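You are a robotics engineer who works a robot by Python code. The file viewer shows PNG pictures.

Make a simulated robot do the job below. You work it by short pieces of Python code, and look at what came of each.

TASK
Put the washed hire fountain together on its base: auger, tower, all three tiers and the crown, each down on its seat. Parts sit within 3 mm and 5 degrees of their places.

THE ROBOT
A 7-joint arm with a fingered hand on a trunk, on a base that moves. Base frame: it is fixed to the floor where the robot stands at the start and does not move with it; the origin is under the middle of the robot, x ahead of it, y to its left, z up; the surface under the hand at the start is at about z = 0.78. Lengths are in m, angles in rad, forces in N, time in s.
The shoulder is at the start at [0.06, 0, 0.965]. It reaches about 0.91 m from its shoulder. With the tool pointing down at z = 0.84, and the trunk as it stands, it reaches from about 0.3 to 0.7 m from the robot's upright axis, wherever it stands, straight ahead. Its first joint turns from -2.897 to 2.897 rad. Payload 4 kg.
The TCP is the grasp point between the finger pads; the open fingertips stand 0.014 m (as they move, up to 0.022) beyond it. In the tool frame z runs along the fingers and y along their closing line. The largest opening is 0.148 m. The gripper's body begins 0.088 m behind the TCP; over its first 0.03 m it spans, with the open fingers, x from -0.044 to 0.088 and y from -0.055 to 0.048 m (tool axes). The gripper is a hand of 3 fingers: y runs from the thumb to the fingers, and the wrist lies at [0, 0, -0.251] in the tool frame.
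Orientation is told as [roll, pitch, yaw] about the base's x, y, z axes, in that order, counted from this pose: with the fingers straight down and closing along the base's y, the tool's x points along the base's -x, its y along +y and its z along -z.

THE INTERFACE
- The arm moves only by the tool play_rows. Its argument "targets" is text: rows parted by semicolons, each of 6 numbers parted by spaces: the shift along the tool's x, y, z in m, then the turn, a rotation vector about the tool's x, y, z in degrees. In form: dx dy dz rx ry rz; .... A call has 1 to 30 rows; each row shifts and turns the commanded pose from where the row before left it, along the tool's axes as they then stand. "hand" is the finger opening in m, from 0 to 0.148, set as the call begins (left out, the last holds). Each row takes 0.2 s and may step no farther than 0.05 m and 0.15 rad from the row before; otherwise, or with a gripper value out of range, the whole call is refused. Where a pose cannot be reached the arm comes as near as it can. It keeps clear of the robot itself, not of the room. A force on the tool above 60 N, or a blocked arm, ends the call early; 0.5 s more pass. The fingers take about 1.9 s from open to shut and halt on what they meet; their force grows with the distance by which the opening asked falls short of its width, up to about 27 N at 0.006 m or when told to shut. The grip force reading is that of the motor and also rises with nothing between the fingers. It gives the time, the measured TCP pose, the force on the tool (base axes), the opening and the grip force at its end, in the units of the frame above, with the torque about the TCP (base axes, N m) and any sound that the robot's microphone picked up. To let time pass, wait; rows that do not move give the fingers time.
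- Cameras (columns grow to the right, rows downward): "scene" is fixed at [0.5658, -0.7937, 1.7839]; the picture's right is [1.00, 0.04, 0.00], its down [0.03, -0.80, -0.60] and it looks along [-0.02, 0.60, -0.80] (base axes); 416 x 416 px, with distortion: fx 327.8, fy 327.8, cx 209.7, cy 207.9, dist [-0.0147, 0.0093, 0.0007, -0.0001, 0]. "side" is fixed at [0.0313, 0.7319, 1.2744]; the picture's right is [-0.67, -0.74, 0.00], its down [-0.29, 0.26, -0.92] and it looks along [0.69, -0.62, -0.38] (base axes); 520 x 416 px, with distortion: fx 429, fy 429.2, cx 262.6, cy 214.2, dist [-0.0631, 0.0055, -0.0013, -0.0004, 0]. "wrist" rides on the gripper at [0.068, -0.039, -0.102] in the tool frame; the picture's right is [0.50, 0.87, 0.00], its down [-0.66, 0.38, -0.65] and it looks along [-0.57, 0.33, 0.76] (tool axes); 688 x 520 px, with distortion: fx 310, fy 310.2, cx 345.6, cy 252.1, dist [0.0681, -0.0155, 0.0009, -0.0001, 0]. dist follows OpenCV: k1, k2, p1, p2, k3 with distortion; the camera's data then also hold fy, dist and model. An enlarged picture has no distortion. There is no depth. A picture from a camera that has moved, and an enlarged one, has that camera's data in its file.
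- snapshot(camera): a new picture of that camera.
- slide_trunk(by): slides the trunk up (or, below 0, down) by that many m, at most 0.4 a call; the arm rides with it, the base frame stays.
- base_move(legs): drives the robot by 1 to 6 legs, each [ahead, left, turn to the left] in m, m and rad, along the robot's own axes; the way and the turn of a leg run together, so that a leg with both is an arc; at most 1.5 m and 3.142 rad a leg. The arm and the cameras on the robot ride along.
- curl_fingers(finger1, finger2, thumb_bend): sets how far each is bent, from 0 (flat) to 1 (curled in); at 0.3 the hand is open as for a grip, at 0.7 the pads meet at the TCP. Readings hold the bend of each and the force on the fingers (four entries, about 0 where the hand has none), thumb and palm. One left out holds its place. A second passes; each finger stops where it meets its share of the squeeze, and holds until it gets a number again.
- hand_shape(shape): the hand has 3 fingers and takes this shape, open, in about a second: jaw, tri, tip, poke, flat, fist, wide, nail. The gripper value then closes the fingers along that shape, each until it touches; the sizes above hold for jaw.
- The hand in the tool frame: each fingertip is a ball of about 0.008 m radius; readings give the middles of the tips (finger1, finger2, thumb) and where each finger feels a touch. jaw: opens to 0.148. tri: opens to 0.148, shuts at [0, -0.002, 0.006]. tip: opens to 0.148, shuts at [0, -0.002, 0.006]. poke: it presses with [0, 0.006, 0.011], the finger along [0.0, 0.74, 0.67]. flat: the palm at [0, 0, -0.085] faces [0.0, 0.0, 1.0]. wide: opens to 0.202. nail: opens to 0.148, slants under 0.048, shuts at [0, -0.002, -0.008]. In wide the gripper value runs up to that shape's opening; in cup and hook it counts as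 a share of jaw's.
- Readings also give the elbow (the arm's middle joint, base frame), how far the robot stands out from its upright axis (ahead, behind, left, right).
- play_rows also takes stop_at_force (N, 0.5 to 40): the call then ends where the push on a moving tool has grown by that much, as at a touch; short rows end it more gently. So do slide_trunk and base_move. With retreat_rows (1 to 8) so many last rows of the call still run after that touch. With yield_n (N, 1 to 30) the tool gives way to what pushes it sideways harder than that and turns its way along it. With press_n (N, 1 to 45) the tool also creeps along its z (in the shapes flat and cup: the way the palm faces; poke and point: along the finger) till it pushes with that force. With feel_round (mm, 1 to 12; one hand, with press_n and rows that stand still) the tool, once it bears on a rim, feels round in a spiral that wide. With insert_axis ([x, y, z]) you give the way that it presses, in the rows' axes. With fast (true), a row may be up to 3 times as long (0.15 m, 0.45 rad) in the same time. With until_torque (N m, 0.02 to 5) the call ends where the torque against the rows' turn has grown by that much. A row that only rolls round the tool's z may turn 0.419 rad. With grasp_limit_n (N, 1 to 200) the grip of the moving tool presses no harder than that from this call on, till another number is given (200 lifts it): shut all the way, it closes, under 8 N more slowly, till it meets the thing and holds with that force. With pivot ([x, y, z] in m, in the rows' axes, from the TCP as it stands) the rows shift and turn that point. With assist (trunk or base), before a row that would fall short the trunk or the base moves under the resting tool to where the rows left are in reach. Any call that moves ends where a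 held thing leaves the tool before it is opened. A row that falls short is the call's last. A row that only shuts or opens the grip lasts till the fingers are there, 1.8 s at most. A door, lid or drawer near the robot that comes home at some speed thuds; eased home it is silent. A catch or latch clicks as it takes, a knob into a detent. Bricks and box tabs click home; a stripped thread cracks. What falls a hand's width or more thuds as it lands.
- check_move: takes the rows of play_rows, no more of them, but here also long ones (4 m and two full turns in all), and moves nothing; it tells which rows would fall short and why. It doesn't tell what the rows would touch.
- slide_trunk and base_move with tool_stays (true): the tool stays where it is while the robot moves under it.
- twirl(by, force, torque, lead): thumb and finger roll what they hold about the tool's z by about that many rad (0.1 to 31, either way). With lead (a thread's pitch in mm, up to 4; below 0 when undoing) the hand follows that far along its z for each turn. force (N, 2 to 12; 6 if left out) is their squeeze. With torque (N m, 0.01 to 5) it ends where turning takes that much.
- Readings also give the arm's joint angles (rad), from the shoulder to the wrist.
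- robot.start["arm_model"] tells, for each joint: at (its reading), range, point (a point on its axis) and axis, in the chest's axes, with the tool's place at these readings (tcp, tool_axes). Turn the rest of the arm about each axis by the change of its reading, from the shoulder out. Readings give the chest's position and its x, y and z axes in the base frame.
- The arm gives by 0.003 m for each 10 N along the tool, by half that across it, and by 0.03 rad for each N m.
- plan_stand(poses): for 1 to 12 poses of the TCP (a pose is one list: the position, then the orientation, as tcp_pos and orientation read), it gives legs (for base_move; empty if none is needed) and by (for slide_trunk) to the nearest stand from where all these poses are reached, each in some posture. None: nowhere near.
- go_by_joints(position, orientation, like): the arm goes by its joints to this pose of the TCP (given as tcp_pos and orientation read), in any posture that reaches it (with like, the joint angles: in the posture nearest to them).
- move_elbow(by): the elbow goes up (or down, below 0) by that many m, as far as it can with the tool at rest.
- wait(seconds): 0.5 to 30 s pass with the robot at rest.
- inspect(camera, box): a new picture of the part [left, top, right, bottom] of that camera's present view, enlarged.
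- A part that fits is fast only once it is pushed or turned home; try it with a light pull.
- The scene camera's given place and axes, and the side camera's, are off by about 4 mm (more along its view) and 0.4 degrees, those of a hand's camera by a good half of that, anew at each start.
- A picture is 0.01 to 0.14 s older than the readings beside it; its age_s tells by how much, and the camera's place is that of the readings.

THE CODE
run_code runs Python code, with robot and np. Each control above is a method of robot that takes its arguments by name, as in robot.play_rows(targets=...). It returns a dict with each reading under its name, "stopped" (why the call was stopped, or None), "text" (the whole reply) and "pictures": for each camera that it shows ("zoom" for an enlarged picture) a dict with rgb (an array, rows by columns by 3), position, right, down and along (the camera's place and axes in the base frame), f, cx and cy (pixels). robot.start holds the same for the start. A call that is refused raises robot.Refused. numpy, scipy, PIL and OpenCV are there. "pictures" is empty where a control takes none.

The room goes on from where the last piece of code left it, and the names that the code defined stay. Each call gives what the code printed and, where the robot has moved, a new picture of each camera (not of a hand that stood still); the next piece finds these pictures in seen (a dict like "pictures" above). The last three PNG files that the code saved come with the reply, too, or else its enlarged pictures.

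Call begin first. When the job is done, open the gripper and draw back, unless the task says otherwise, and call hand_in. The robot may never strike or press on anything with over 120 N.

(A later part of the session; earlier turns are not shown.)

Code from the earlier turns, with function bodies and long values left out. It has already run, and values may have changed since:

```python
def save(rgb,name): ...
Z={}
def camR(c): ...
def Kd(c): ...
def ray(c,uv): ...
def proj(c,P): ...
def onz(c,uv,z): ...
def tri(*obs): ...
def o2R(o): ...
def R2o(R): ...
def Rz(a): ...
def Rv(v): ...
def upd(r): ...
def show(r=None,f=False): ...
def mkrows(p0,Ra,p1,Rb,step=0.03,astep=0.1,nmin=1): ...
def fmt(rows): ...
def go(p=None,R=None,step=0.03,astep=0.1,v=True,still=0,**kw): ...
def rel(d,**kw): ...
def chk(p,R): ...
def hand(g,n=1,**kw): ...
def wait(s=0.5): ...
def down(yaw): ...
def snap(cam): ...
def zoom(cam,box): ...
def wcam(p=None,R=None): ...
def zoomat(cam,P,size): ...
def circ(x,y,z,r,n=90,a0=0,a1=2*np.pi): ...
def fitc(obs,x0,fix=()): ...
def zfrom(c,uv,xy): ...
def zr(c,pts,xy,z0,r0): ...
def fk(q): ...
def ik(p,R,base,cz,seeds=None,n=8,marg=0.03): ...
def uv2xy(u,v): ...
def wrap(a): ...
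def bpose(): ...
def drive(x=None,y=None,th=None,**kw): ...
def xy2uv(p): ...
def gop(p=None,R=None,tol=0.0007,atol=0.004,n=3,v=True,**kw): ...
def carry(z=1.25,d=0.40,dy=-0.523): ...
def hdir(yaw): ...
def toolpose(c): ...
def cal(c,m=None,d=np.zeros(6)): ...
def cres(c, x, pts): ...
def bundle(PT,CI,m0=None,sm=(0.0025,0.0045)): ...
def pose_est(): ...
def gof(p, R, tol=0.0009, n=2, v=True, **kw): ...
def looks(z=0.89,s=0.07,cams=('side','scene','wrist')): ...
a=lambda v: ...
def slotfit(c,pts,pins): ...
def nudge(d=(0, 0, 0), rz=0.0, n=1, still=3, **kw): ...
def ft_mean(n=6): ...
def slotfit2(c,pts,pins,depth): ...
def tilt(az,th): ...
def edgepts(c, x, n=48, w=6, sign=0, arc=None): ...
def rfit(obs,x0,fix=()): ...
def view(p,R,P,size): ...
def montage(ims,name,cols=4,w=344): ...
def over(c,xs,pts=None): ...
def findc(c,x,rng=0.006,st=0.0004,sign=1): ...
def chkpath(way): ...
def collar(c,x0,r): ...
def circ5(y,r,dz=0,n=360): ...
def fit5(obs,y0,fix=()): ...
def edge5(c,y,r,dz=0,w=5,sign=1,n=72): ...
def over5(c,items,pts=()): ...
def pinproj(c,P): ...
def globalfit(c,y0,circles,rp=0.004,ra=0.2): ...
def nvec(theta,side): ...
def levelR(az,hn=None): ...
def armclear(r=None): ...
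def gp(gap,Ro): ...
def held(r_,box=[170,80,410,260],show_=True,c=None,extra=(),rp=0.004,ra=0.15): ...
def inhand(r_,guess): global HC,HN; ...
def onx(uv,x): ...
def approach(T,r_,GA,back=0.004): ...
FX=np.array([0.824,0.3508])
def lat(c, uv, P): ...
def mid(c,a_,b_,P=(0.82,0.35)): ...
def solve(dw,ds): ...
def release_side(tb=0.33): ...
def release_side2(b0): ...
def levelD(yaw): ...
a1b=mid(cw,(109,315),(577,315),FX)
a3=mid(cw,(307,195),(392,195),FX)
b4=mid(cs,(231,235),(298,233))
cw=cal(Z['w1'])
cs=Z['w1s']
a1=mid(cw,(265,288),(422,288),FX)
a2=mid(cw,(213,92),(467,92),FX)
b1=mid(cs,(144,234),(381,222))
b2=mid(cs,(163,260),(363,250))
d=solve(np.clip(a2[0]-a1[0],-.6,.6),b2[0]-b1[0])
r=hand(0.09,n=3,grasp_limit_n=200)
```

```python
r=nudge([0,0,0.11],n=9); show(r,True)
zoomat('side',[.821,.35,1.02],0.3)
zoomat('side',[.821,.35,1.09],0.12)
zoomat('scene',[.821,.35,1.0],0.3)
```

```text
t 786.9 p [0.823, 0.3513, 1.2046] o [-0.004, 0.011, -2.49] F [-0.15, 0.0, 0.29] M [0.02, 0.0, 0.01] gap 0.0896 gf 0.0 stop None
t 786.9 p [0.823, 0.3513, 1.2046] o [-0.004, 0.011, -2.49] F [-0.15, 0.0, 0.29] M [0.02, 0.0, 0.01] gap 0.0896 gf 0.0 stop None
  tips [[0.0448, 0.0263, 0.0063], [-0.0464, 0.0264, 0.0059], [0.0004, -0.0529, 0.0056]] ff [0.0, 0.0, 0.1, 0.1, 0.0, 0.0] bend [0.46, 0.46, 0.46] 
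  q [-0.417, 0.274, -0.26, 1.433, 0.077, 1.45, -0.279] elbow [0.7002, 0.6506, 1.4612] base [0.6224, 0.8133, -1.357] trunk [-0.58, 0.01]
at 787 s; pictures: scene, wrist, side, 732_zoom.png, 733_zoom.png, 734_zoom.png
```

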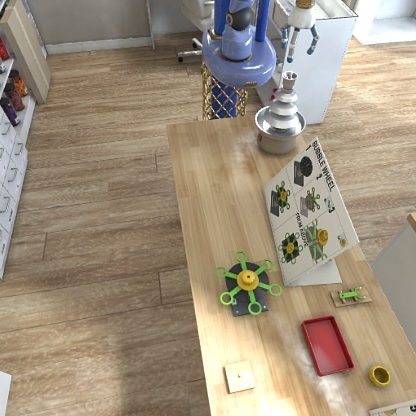

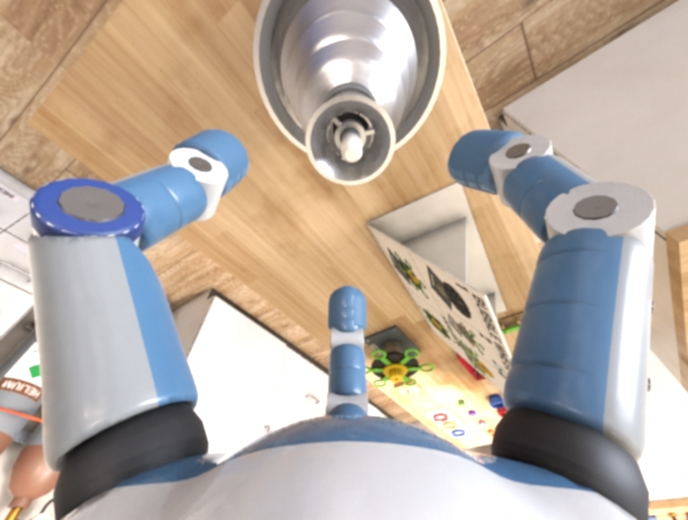

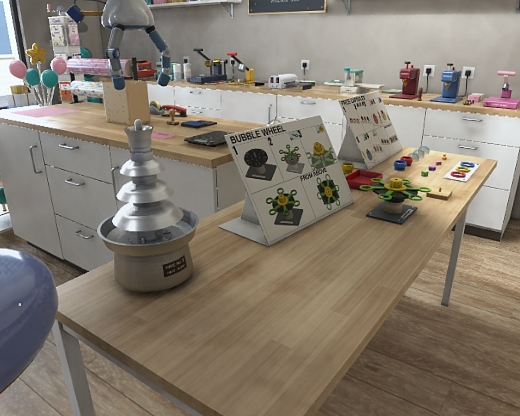

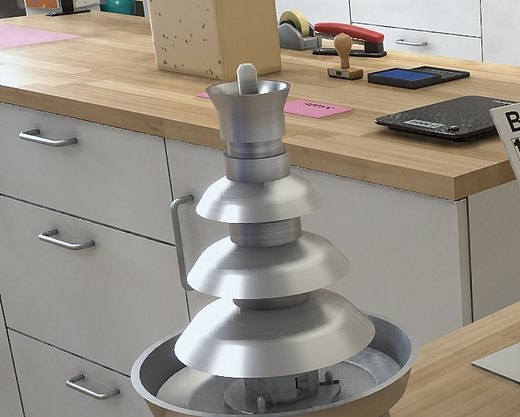

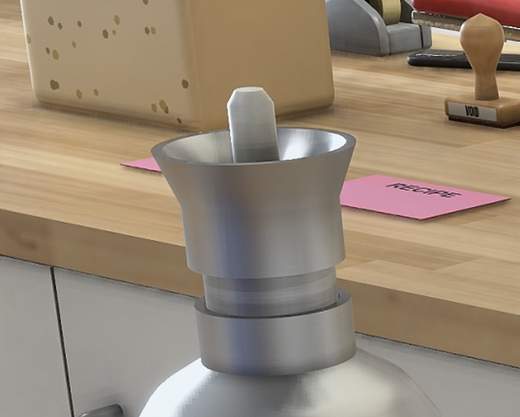

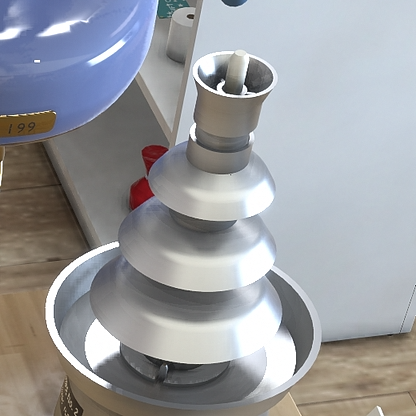

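```python
zoomat('side',[.821,.35,0.885],0.12)
zoomat('scene',[.821,.35,0.88],0.13)
zoom('wrist',[290,75,410,195])
```

```text
at 787 s; pictures: 736_zoom.png, 737_zoom.png, 738_zoom.png
```

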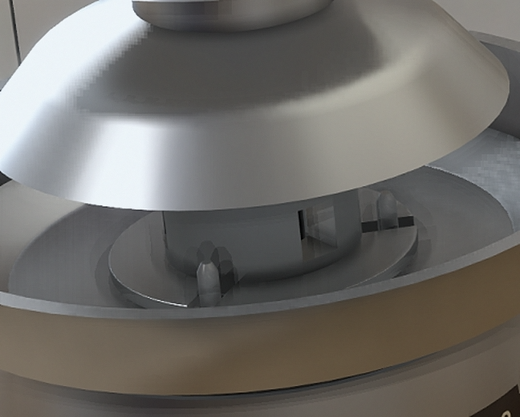

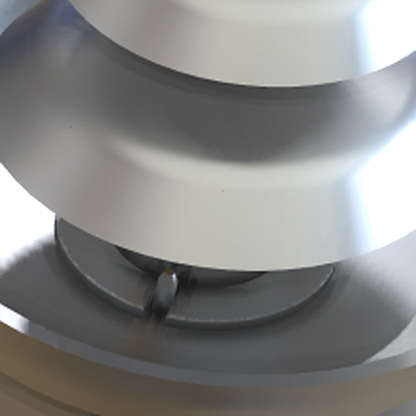

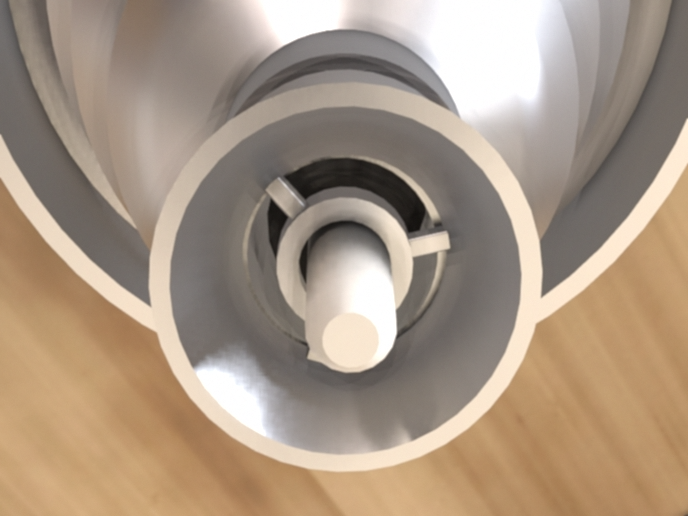

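```python
print(carry(1.28,0.41,-0.523))
```

```text
(array([0.7094, 0.4126, 1.28  ]), array([[ 0.3043,  0.9526,  0.    ],
       [ 0.9526, -0.3043,  0.    ],
       [ 0.    ,  0.    , -1.    ]]))
at 787 s; pictures: none, as the robot has not moved
```

```python
nudge([0,0,0.07],n=5)
go(*carry(1.28,0.38,-0.523))
r=robot.wait(seconds=3)
zoomat('side',[.821,.35,1.0],0.36)
zoomat('scene',[.821,.35,1.0],0.36)
```

```text
t 788.6 p [0.8229, 0.3522, 1.2731] o [-0.004, 0.011, -2.49] F [-0.41, 0.25, 0.33] M [0.01, 0.02, 0.02] gap 0.0896 gf 0.2 stop None
t 790.7 p [0.703, 0.4426, 1.2793] o [-0.002, -0.003, -1.878] F [-0.5, 0.4, 0.3] M [0.01, 0.01, -0.01] gap 0.0897 gf 0.1 stop None
at 794 s; pictures: scene, wrist, side, 742_zoom.png, 743_zoom.png
```

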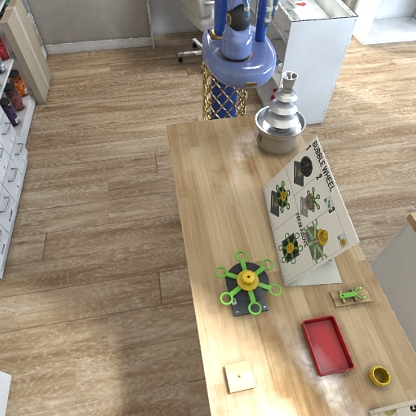

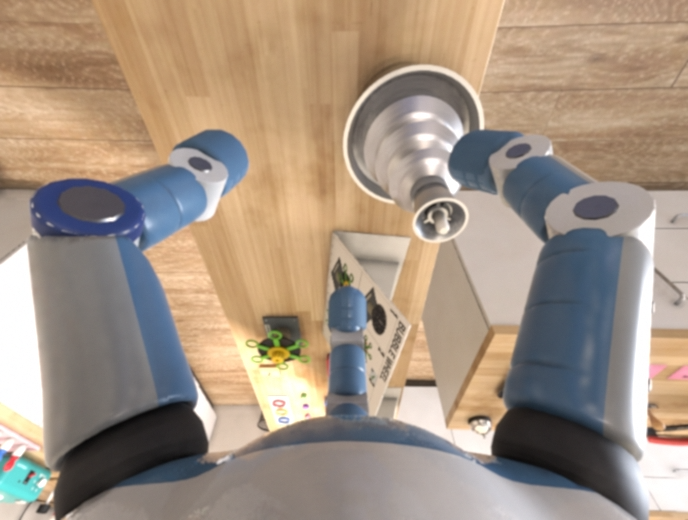

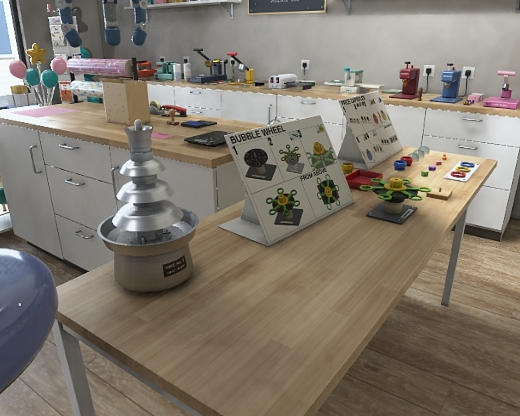

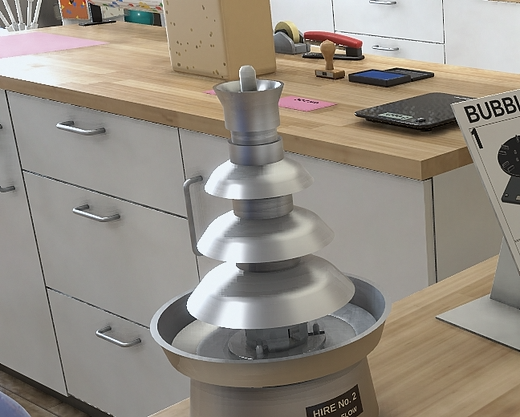

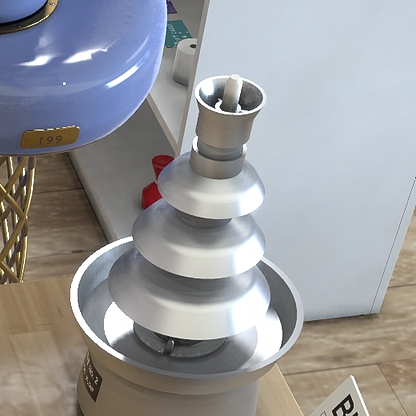

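Request:
hand_in()

```text
Handed in.
```

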